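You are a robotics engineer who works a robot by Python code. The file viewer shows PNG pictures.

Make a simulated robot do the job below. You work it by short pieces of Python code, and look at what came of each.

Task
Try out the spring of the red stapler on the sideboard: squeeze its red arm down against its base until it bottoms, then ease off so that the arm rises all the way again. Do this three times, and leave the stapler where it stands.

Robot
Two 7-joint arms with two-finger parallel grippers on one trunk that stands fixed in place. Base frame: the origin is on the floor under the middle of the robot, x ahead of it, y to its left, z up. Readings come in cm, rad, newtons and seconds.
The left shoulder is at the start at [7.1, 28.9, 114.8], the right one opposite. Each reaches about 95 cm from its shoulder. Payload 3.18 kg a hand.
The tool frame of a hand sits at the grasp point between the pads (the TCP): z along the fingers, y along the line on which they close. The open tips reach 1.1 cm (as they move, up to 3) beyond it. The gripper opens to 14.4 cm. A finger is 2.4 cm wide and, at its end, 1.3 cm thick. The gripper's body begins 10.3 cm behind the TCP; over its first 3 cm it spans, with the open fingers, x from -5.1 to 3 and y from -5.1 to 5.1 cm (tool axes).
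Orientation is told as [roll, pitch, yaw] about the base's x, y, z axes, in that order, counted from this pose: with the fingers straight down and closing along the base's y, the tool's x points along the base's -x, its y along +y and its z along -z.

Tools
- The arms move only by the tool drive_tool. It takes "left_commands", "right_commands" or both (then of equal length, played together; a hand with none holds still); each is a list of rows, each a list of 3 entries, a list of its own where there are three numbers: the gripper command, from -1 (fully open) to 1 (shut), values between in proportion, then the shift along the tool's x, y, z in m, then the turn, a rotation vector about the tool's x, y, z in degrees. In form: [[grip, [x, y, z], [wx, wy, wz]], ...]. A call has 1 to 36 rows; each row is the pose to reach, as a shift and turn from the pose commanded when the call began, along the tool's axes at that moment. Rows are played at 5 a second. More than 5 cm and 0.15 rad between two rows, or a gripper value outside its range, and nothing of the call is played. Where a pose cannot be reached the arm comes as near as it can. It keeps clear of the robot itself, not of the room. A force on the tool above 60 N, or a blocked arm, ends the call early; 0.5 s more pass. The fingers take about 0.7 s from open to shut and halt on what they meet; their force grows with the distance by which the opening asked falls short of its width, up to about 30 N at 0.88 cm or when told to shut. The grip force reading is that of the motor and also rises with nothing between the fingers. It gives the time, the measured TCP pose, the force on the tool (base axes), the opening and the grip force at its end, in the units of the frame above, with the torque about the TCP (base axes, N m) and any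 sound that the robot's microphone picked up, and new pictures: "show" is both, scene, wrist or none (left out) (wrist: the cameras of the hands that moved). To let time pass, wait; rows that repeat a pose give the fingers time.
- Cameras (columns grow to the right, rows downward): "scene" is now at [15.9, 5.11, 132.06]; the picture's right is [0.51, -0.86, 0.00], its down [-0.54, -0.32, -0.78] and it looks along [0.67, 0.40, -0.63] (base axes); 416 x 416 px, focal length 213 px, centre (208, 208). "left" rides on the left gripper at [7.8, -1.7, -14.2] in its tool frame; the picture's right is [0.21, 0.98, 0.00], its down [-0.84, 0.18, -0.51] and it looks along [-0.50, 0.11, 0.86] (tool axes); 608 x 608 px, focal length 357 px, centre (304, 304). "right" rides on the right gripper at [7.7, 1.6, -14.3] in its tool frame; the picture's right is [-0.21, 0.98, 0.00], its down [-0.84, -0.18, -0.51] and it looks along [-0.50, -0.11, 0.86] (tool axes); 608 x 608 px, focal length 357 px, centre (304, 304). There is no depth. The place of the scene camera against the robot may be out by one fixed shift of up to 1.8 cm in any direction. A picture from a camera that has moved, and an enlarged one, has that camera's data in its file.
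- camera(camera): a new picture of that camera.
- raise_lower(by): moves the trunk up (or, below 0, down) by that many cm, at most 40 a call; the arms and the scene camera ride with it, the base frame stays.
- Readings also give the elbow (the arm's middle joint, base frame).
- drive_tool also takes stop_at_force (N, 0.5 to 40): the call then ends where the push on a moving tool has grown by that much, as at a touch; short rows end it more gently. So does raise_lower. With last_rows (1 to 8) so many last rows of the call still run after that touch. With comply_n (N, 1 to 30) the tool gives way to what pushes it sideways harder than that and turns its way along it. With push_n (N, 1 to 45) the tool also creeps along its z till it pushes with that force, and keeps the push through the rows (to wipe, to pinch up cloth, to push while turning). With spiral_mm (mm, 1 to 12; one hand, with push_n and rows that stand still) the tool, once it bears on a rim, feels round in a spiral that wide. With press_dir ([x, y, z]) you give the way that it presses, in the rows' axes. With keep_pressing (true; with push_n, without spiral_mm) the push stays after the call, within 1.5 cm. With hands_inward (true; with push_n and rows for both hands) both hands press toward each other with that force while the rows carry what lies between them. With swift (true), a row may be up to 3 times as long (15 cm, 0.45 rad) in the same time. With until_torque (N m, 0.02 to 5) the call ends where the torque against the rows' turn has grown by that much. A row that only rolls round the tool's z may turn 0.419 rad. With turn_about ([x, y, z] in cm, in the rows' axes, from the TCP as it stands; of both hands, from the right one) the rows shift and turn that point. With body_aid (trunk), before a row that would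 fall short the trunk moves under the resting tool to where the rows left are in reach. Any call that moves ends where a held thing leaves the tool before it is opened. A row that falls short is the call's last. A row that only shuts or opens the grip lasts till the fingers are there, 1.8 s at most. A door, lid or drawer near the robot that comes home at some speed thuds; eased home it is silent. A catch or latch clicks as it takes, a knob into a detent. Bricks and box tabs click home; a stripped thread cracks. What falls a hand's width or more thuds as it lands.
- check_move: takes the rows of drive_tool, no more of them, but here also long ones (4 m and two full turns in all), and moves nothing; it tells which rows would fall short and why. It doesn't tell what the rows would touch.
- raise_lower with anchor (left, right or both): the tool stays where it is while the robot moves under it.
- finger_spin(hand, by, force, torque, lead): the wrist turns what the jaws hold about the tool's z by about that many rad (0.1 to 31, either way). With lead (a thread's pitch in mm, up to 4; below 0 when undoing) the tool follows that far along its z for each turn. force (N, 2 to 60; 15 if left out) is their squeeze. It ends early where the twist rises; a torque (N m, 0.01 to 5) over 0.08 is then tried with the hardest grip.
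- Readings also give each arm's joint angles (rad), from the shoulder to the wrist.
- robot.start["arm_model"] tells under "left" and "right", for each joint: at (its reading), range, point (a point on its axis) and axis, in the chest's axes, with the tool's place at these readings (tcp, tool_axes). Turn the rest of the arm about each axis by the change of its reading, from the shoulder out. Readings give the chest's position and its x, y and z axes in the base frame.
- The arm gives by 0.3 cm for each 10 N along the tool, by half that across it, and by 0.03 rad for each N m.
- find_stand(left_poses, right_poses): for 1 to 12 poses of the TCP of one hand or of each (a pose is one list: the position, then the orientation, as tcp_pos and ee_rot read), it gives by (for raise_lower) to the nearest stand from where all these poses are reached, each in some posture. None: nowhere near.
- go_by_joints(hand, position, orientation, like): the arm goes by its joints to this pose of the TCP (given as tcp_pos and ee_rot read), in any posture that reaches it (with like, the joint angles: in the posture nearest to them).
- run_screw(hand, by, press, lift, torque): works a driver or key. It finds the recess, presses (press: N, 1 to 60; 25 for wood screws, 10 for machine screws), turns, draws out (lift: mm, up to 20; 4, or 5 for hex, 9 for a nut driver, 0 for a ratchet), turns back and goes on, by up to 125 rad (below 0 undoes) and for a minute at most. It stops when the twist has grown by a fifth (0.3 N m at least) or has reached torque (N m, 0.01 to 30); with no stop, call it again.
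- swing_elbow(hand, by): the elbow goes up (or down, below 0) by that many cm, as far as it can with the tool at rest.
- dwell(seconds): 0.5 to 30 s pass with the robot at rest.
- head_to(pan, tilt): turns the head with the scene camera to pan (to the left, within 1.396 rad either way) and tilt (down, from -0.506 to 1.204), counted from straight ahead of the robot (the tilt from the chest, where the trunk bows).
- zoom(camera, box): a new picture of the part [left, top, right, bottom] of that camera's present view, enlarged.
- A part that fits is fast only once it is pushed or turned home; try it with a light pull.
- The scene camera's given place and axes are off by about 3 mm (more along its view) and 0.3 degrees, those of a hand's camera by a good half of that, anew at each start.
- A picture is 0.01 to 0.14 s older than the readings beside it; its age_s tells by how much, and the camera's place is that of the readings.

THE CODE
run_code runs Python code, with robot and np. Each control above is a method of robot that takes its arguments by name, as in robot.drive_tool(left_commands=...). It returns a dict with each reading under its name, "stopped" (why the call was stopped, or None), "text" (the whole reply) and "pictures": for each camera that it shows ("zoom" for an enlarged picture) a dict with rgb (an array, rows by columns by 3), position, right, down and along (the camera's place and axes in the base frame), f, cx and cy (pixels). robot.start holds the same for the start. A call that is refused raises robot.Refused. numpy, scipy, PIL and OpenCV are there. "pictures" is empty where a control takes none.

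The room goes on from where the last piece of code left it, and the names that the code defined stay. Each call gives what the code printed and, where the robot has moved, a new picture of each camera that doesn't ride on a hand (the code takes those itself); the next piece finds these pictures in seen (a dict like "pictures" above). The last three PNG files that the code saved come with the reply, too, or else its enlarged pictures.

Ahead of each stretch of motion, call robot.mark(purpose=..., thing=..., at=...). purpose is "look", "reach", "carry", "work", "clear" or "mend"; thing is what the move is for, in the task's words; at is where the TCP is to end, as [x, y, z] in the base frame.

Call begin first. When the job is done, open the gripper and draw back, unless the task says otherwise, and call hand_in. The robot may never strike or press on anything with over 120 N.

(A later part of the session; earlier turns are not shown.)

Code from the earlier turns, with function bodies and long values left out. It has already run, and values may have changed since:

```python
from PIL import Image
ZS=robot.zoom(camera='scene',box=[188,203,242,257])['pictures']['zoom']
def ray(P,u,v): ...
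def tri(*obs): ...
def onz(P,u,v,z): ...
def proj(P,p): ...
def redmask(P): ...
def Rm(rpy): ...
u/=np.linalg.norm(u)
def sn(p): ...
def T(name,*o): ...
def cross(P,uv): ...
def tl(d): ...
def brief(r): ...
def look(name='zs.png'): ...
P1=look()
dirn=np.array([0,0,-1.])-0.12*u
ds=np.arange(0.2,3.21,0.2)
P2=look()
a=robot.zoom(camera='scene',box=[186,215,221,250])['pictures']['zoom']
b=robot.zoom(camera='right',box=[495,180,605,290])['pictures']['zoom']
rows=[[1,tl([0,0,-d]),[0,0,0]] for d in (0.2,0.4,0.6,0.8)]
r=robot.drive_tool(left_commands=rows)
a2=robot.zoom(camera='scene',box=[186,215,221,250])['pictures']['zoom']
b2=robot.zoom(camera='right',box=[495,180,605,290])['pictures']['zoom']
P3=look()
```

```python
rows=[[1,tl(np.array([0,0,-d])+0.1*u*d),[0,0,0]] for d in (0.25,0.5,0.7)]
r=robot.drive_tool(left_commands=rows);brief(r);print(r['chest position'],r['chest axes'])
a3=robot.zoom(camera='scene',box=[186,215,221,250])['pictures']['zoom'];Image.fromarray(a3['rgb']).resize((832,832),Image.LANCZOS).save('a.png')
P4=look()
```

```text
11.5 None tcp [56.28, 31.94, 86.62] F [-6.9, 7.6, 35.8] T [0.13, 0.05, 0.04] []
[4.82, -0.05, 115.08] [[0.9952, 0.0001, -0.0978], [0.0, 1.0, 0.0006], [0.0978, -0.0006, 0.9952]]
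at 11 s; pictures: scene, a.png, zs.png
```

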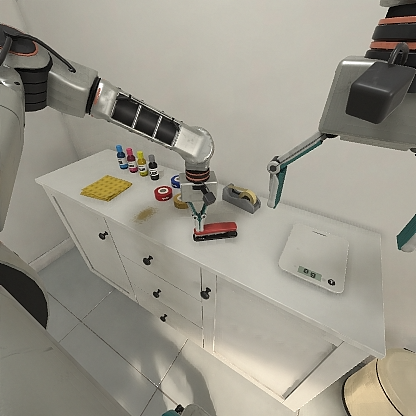

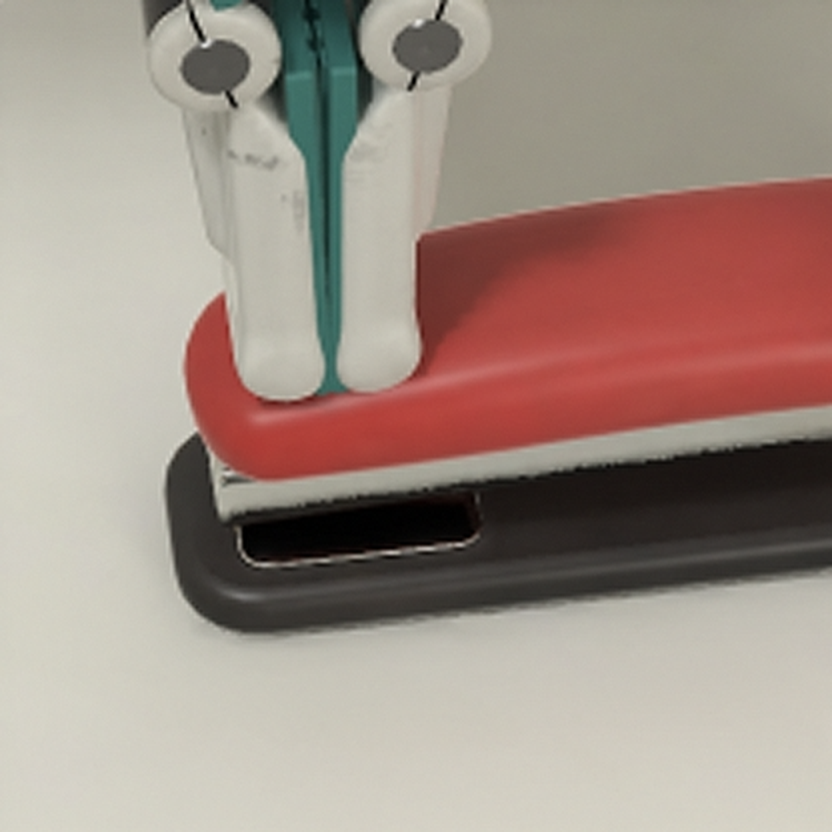

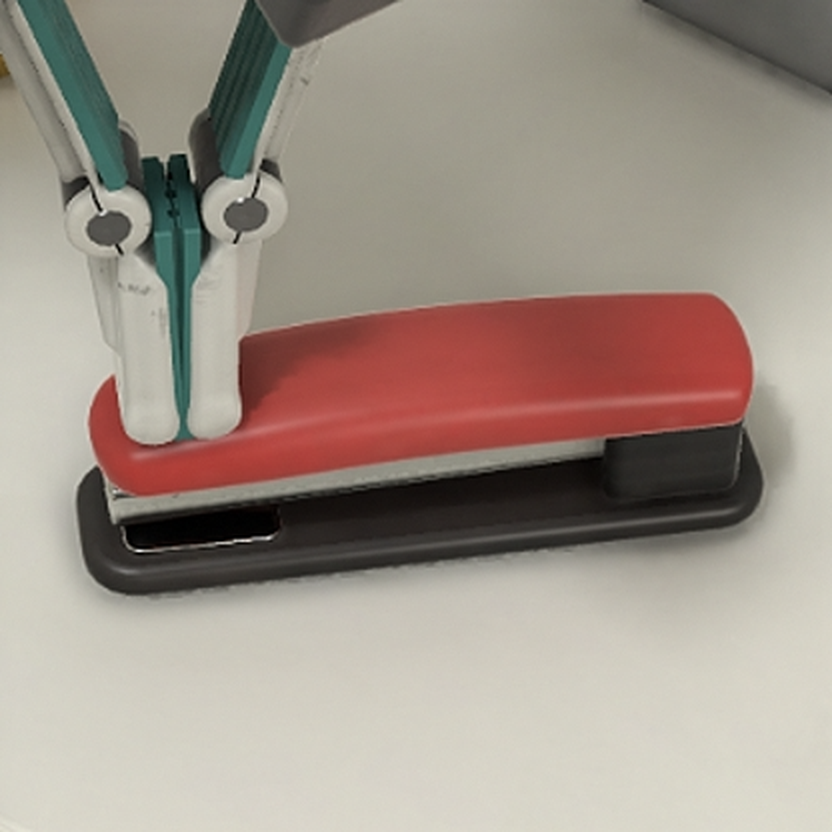

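```python
ups=[(0.5,-0.05),(1.1,-0.07),(1.7,-0.05),(2.3,0.02),(2.9,0.09),(3.5,0.15),(4.0,0.18)]
rows=[[1,tl(np.array([0,0,d])+u*s),[0,0,0]] for d,s in ups]
robot.mark(purpose='work',thing='red arm of the stapler',at=[56.45,31.7,89.3])
r=robot.drive_tool(left_commands=rows);brief(r)
U1=look()
def redstat(P):
    m=redmask(P);m[:100]=0
    return [int(np.nonzero(m[:,c])[0].max()) for c in (70,100,150,250,350)]
for P in (ZS,P1,P2,P3,P4,U1):print(redstat(P))
```

```text
13.3 None tcp [56.34, 31.69, 89.14] F [0.0, -0.5, 0.2] T [-0.02, 0.0, 0.02] []
[214, 214, 213, 210, 211]
[222, 221, 218, 213, 211]
[246, 243, 236, 222, 212]
[247, 244, 236, 222, 212]
[247, 244, 237, 223, 212]
[213, 214, 212, 210, 211]
at 13 s; pictures: scene, zs.png
```

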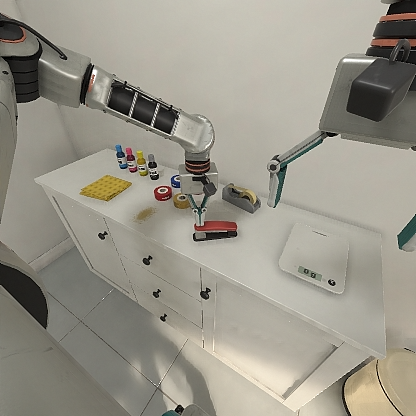

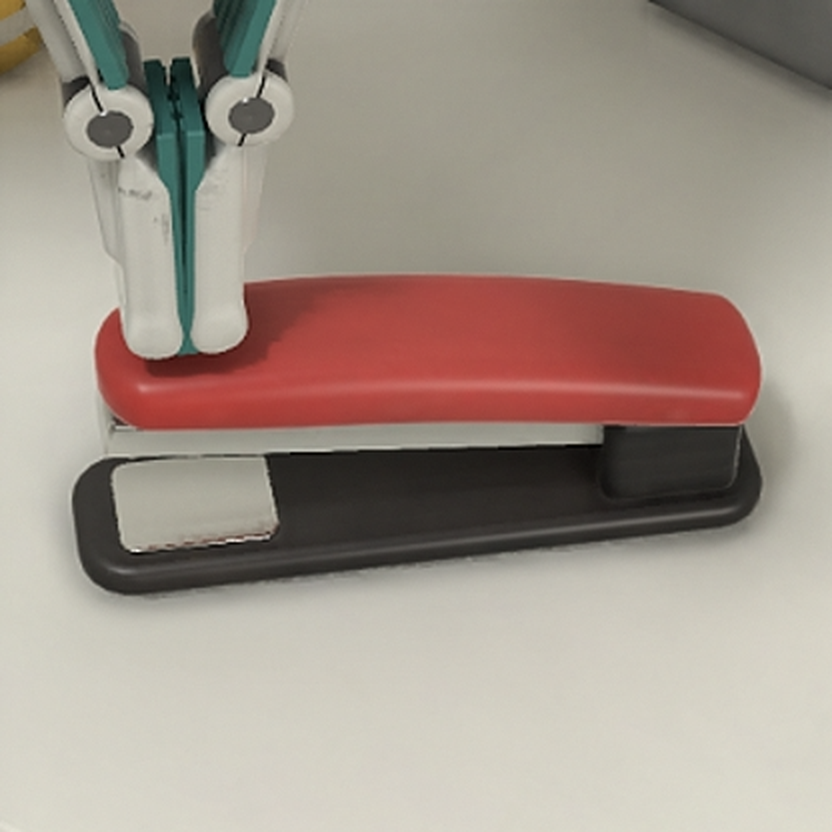

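```python
def off(d): return np.array([0,0,-d])-u*0.12*np.clip(d-0.6,0,1.9)
def down():
    robot.mark(purpose='work',thing='red arm of the stapler',at=[56.3,31.9,86.65])
    r=robot.drive_tool(left_commands=[[1,tl(off(d)),[0,0,0]] for d in (0.4,0.9,1.4,1.85,2.2,2.45,2.7,2.95,3.2)]);brief(r);return r
def up():
    robot.mark(purpose='work',thing='red arm of the stapler',at=[56.35,31.7,89.15])
    r=robot.drive_tool(left_commands=[[1,tl(off(d)-off(3.2)),[0,0,0]] for d in (2.7,2.15,1.55,0.95,0.4,0)]);brief(r);return r
r=down();D2=look('d.png');print(redstat(D2))
if r['left_wrist_force'][2]>10 and redstat(D2)[0]>=245:
    r=up();U2=look('u.png');print(redstat(U2))
```

```text
15.3 None tcp [56.29, 31.84, 86.69] F [-4.2, 3.7, 16.5] T [0.05, 0.01, 0.05] ['heard: thud']
[247, 243, 236, 222, 212]
16.8 None tcp [56.46, 31.75, 89.24] F [0.5, -0.8, 0.0] T [0.01, -0.04, -0.03] []
[213, 213, 212, 209, 211]
at 17 s; pictures: scene, d.png, u.png
```

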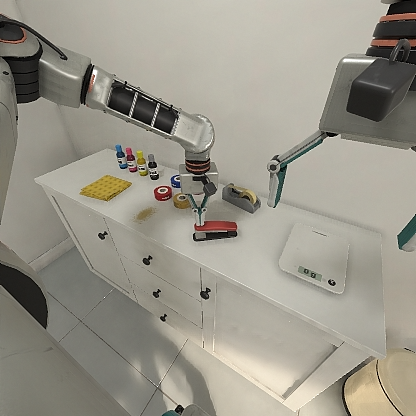

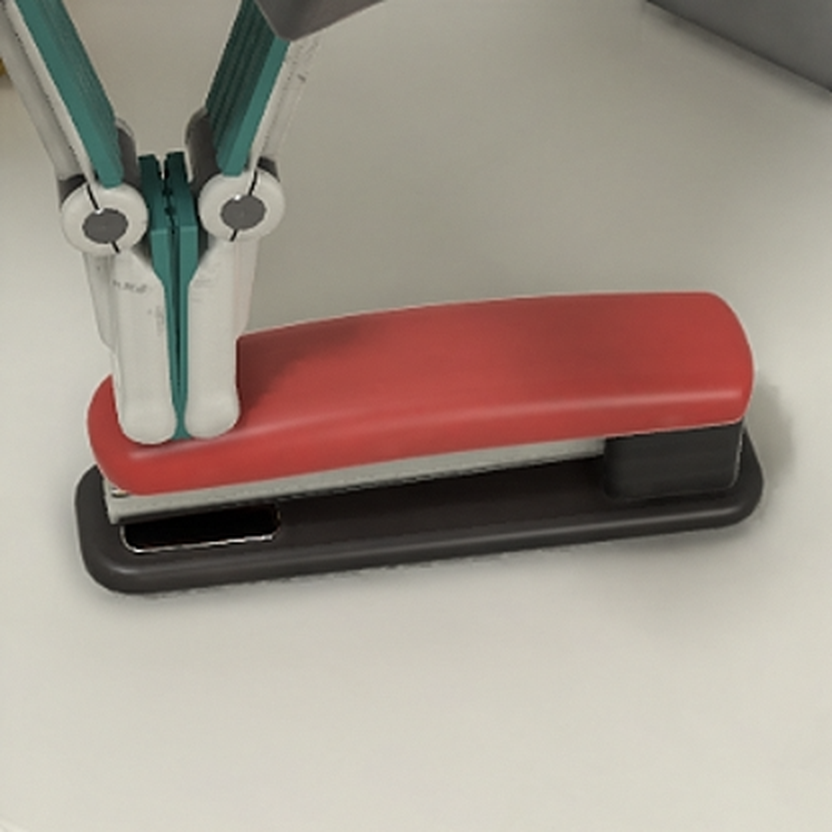

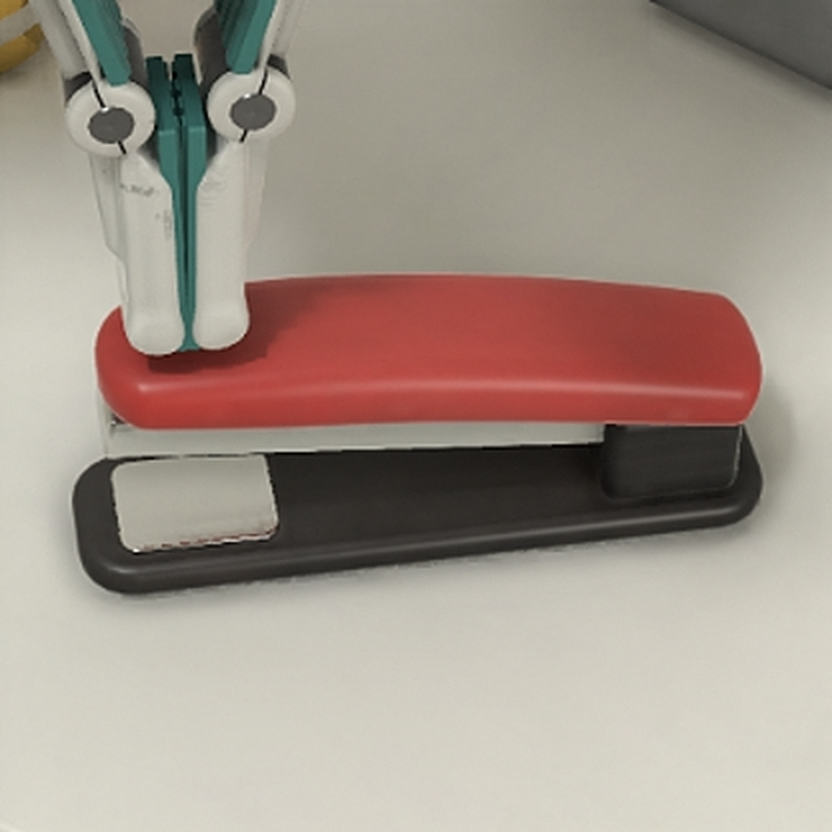

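```python
r=down();D3=look('d.png');print(redstat(D3))
if r['left_wrist_force'][2]>10 and redstat(D3)[0]>=245:
    r=up()
    rows=[];N=9
    for i in range(1,N+1):
        t=i/N;s=t*t*(3-2*t)
        rows.append([float(np.clip(1-2*(i-2)/6,-1,1)),tl([-9*s*s,6*s*s,16*s]),[0,0,0]])
    robot.mark(purpose='clear',thing='red stapler',at=[47.4,37.7,105.2])
    r=robot.drive_tool(left_commands=rows);print(r['text'])
    U3=look('u.png');print(redstat(U3))
```

```text
18.9 None tcp [56.24, 31.81, 86.83] F [-4.2, 5.0, 19.4] T [0.08, 0.04, 0.1] ['heard: thud']
[246, 243, 236, 222, 212]
20.4 None tcp [56.36, 31.51, 89.05] F [0.8, 0.3, -0.3] T [-0.01, -0.02, 0.01] []
clock: 23.0
left_tcp_pos: [47.48, 37.7, 105.03]
left_ee_rot: [0.0, 0.003, 0.696]
left_wrist_force: [0.4, 1.0, 1.3]
left_wrist_torque: [-0.03, 0.03, 0.01]
left_grip_width: 14.4
left_grasp_force: 0.1
left_joint angles: [-0.407, 2.19, 0.667, 1.963, 2.613, -1.714, 1.929]
left_elbow: [20.33, 57.39, 133.51]
right_tcp_pos: [41.89, 0.81, 114.02]
right_ee_rot: [0.0, -0.001, -0.001]
right_wrist_force: [0.1, 0.2, 0.1]
right_wrist_torque: [-0.01, 0.01, 0.0]
right_grip_width: 14.4
right_grasp_force: 0.1
right_joint angles: [2.299, 0.182, -1.587, 1.663, -1.593, 1.967, -2.295]
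right_elbow: [36.56, -32.14, 135.93]
left joints allow a turn about the tool's z of: [5.411, -1.396]
trunk travel left (down, up): [-23.0, 13.9]
chest position: [5.13, 0.05, 115.06]
chest axes: [[0.9948, 0.0, -0.1023], [0.0, 1.0, -0.0001], [0.1023, 0.0001, 0.9948]]
head pan, tilt: [0.538, 0.675]
[213, 213, 212, 209, 211]
at 23 s; pictures: scene, d.png, u.png
```

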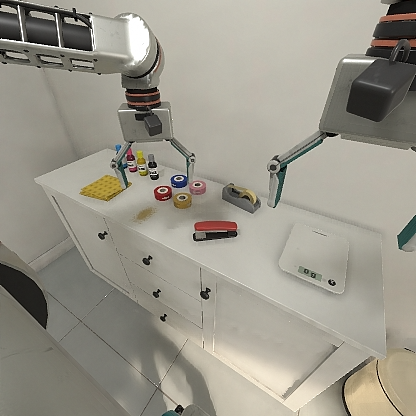

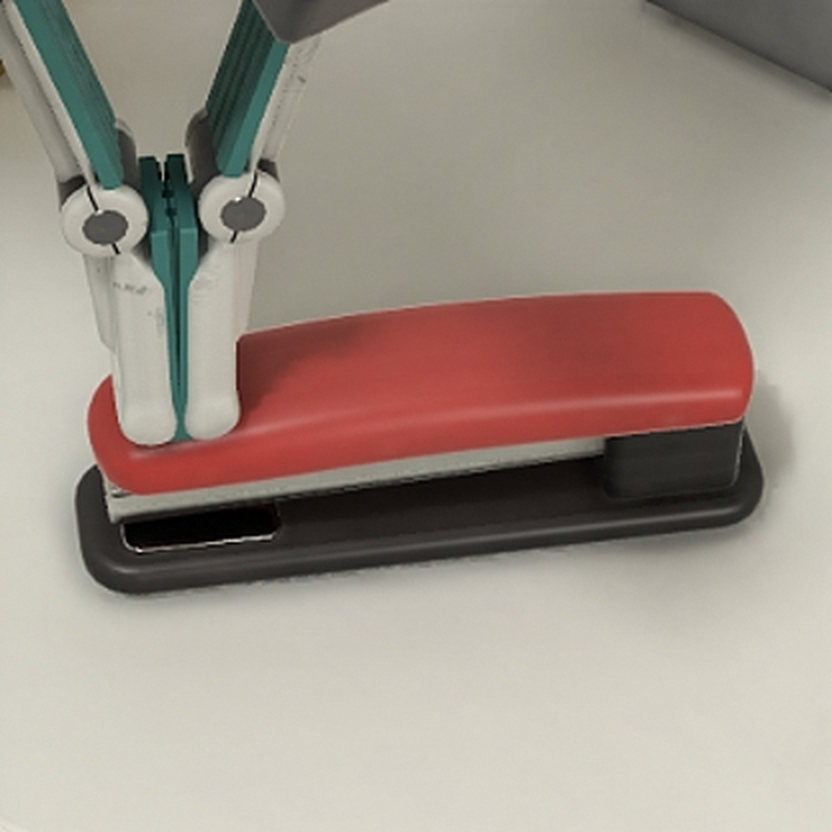

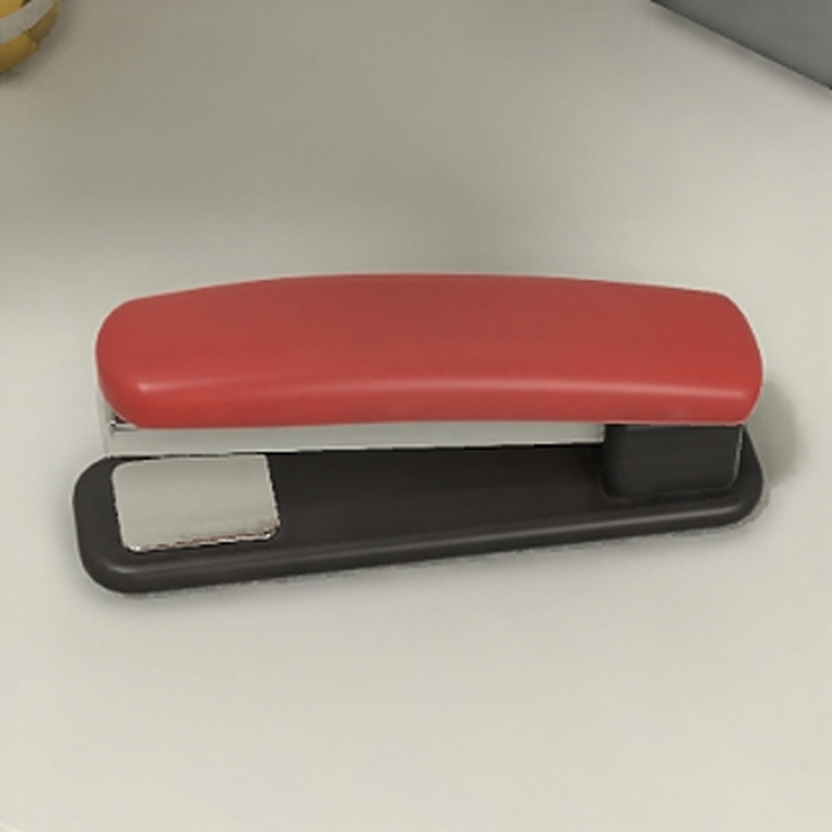

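Request:
hand_in()

```text
Handed in.
```

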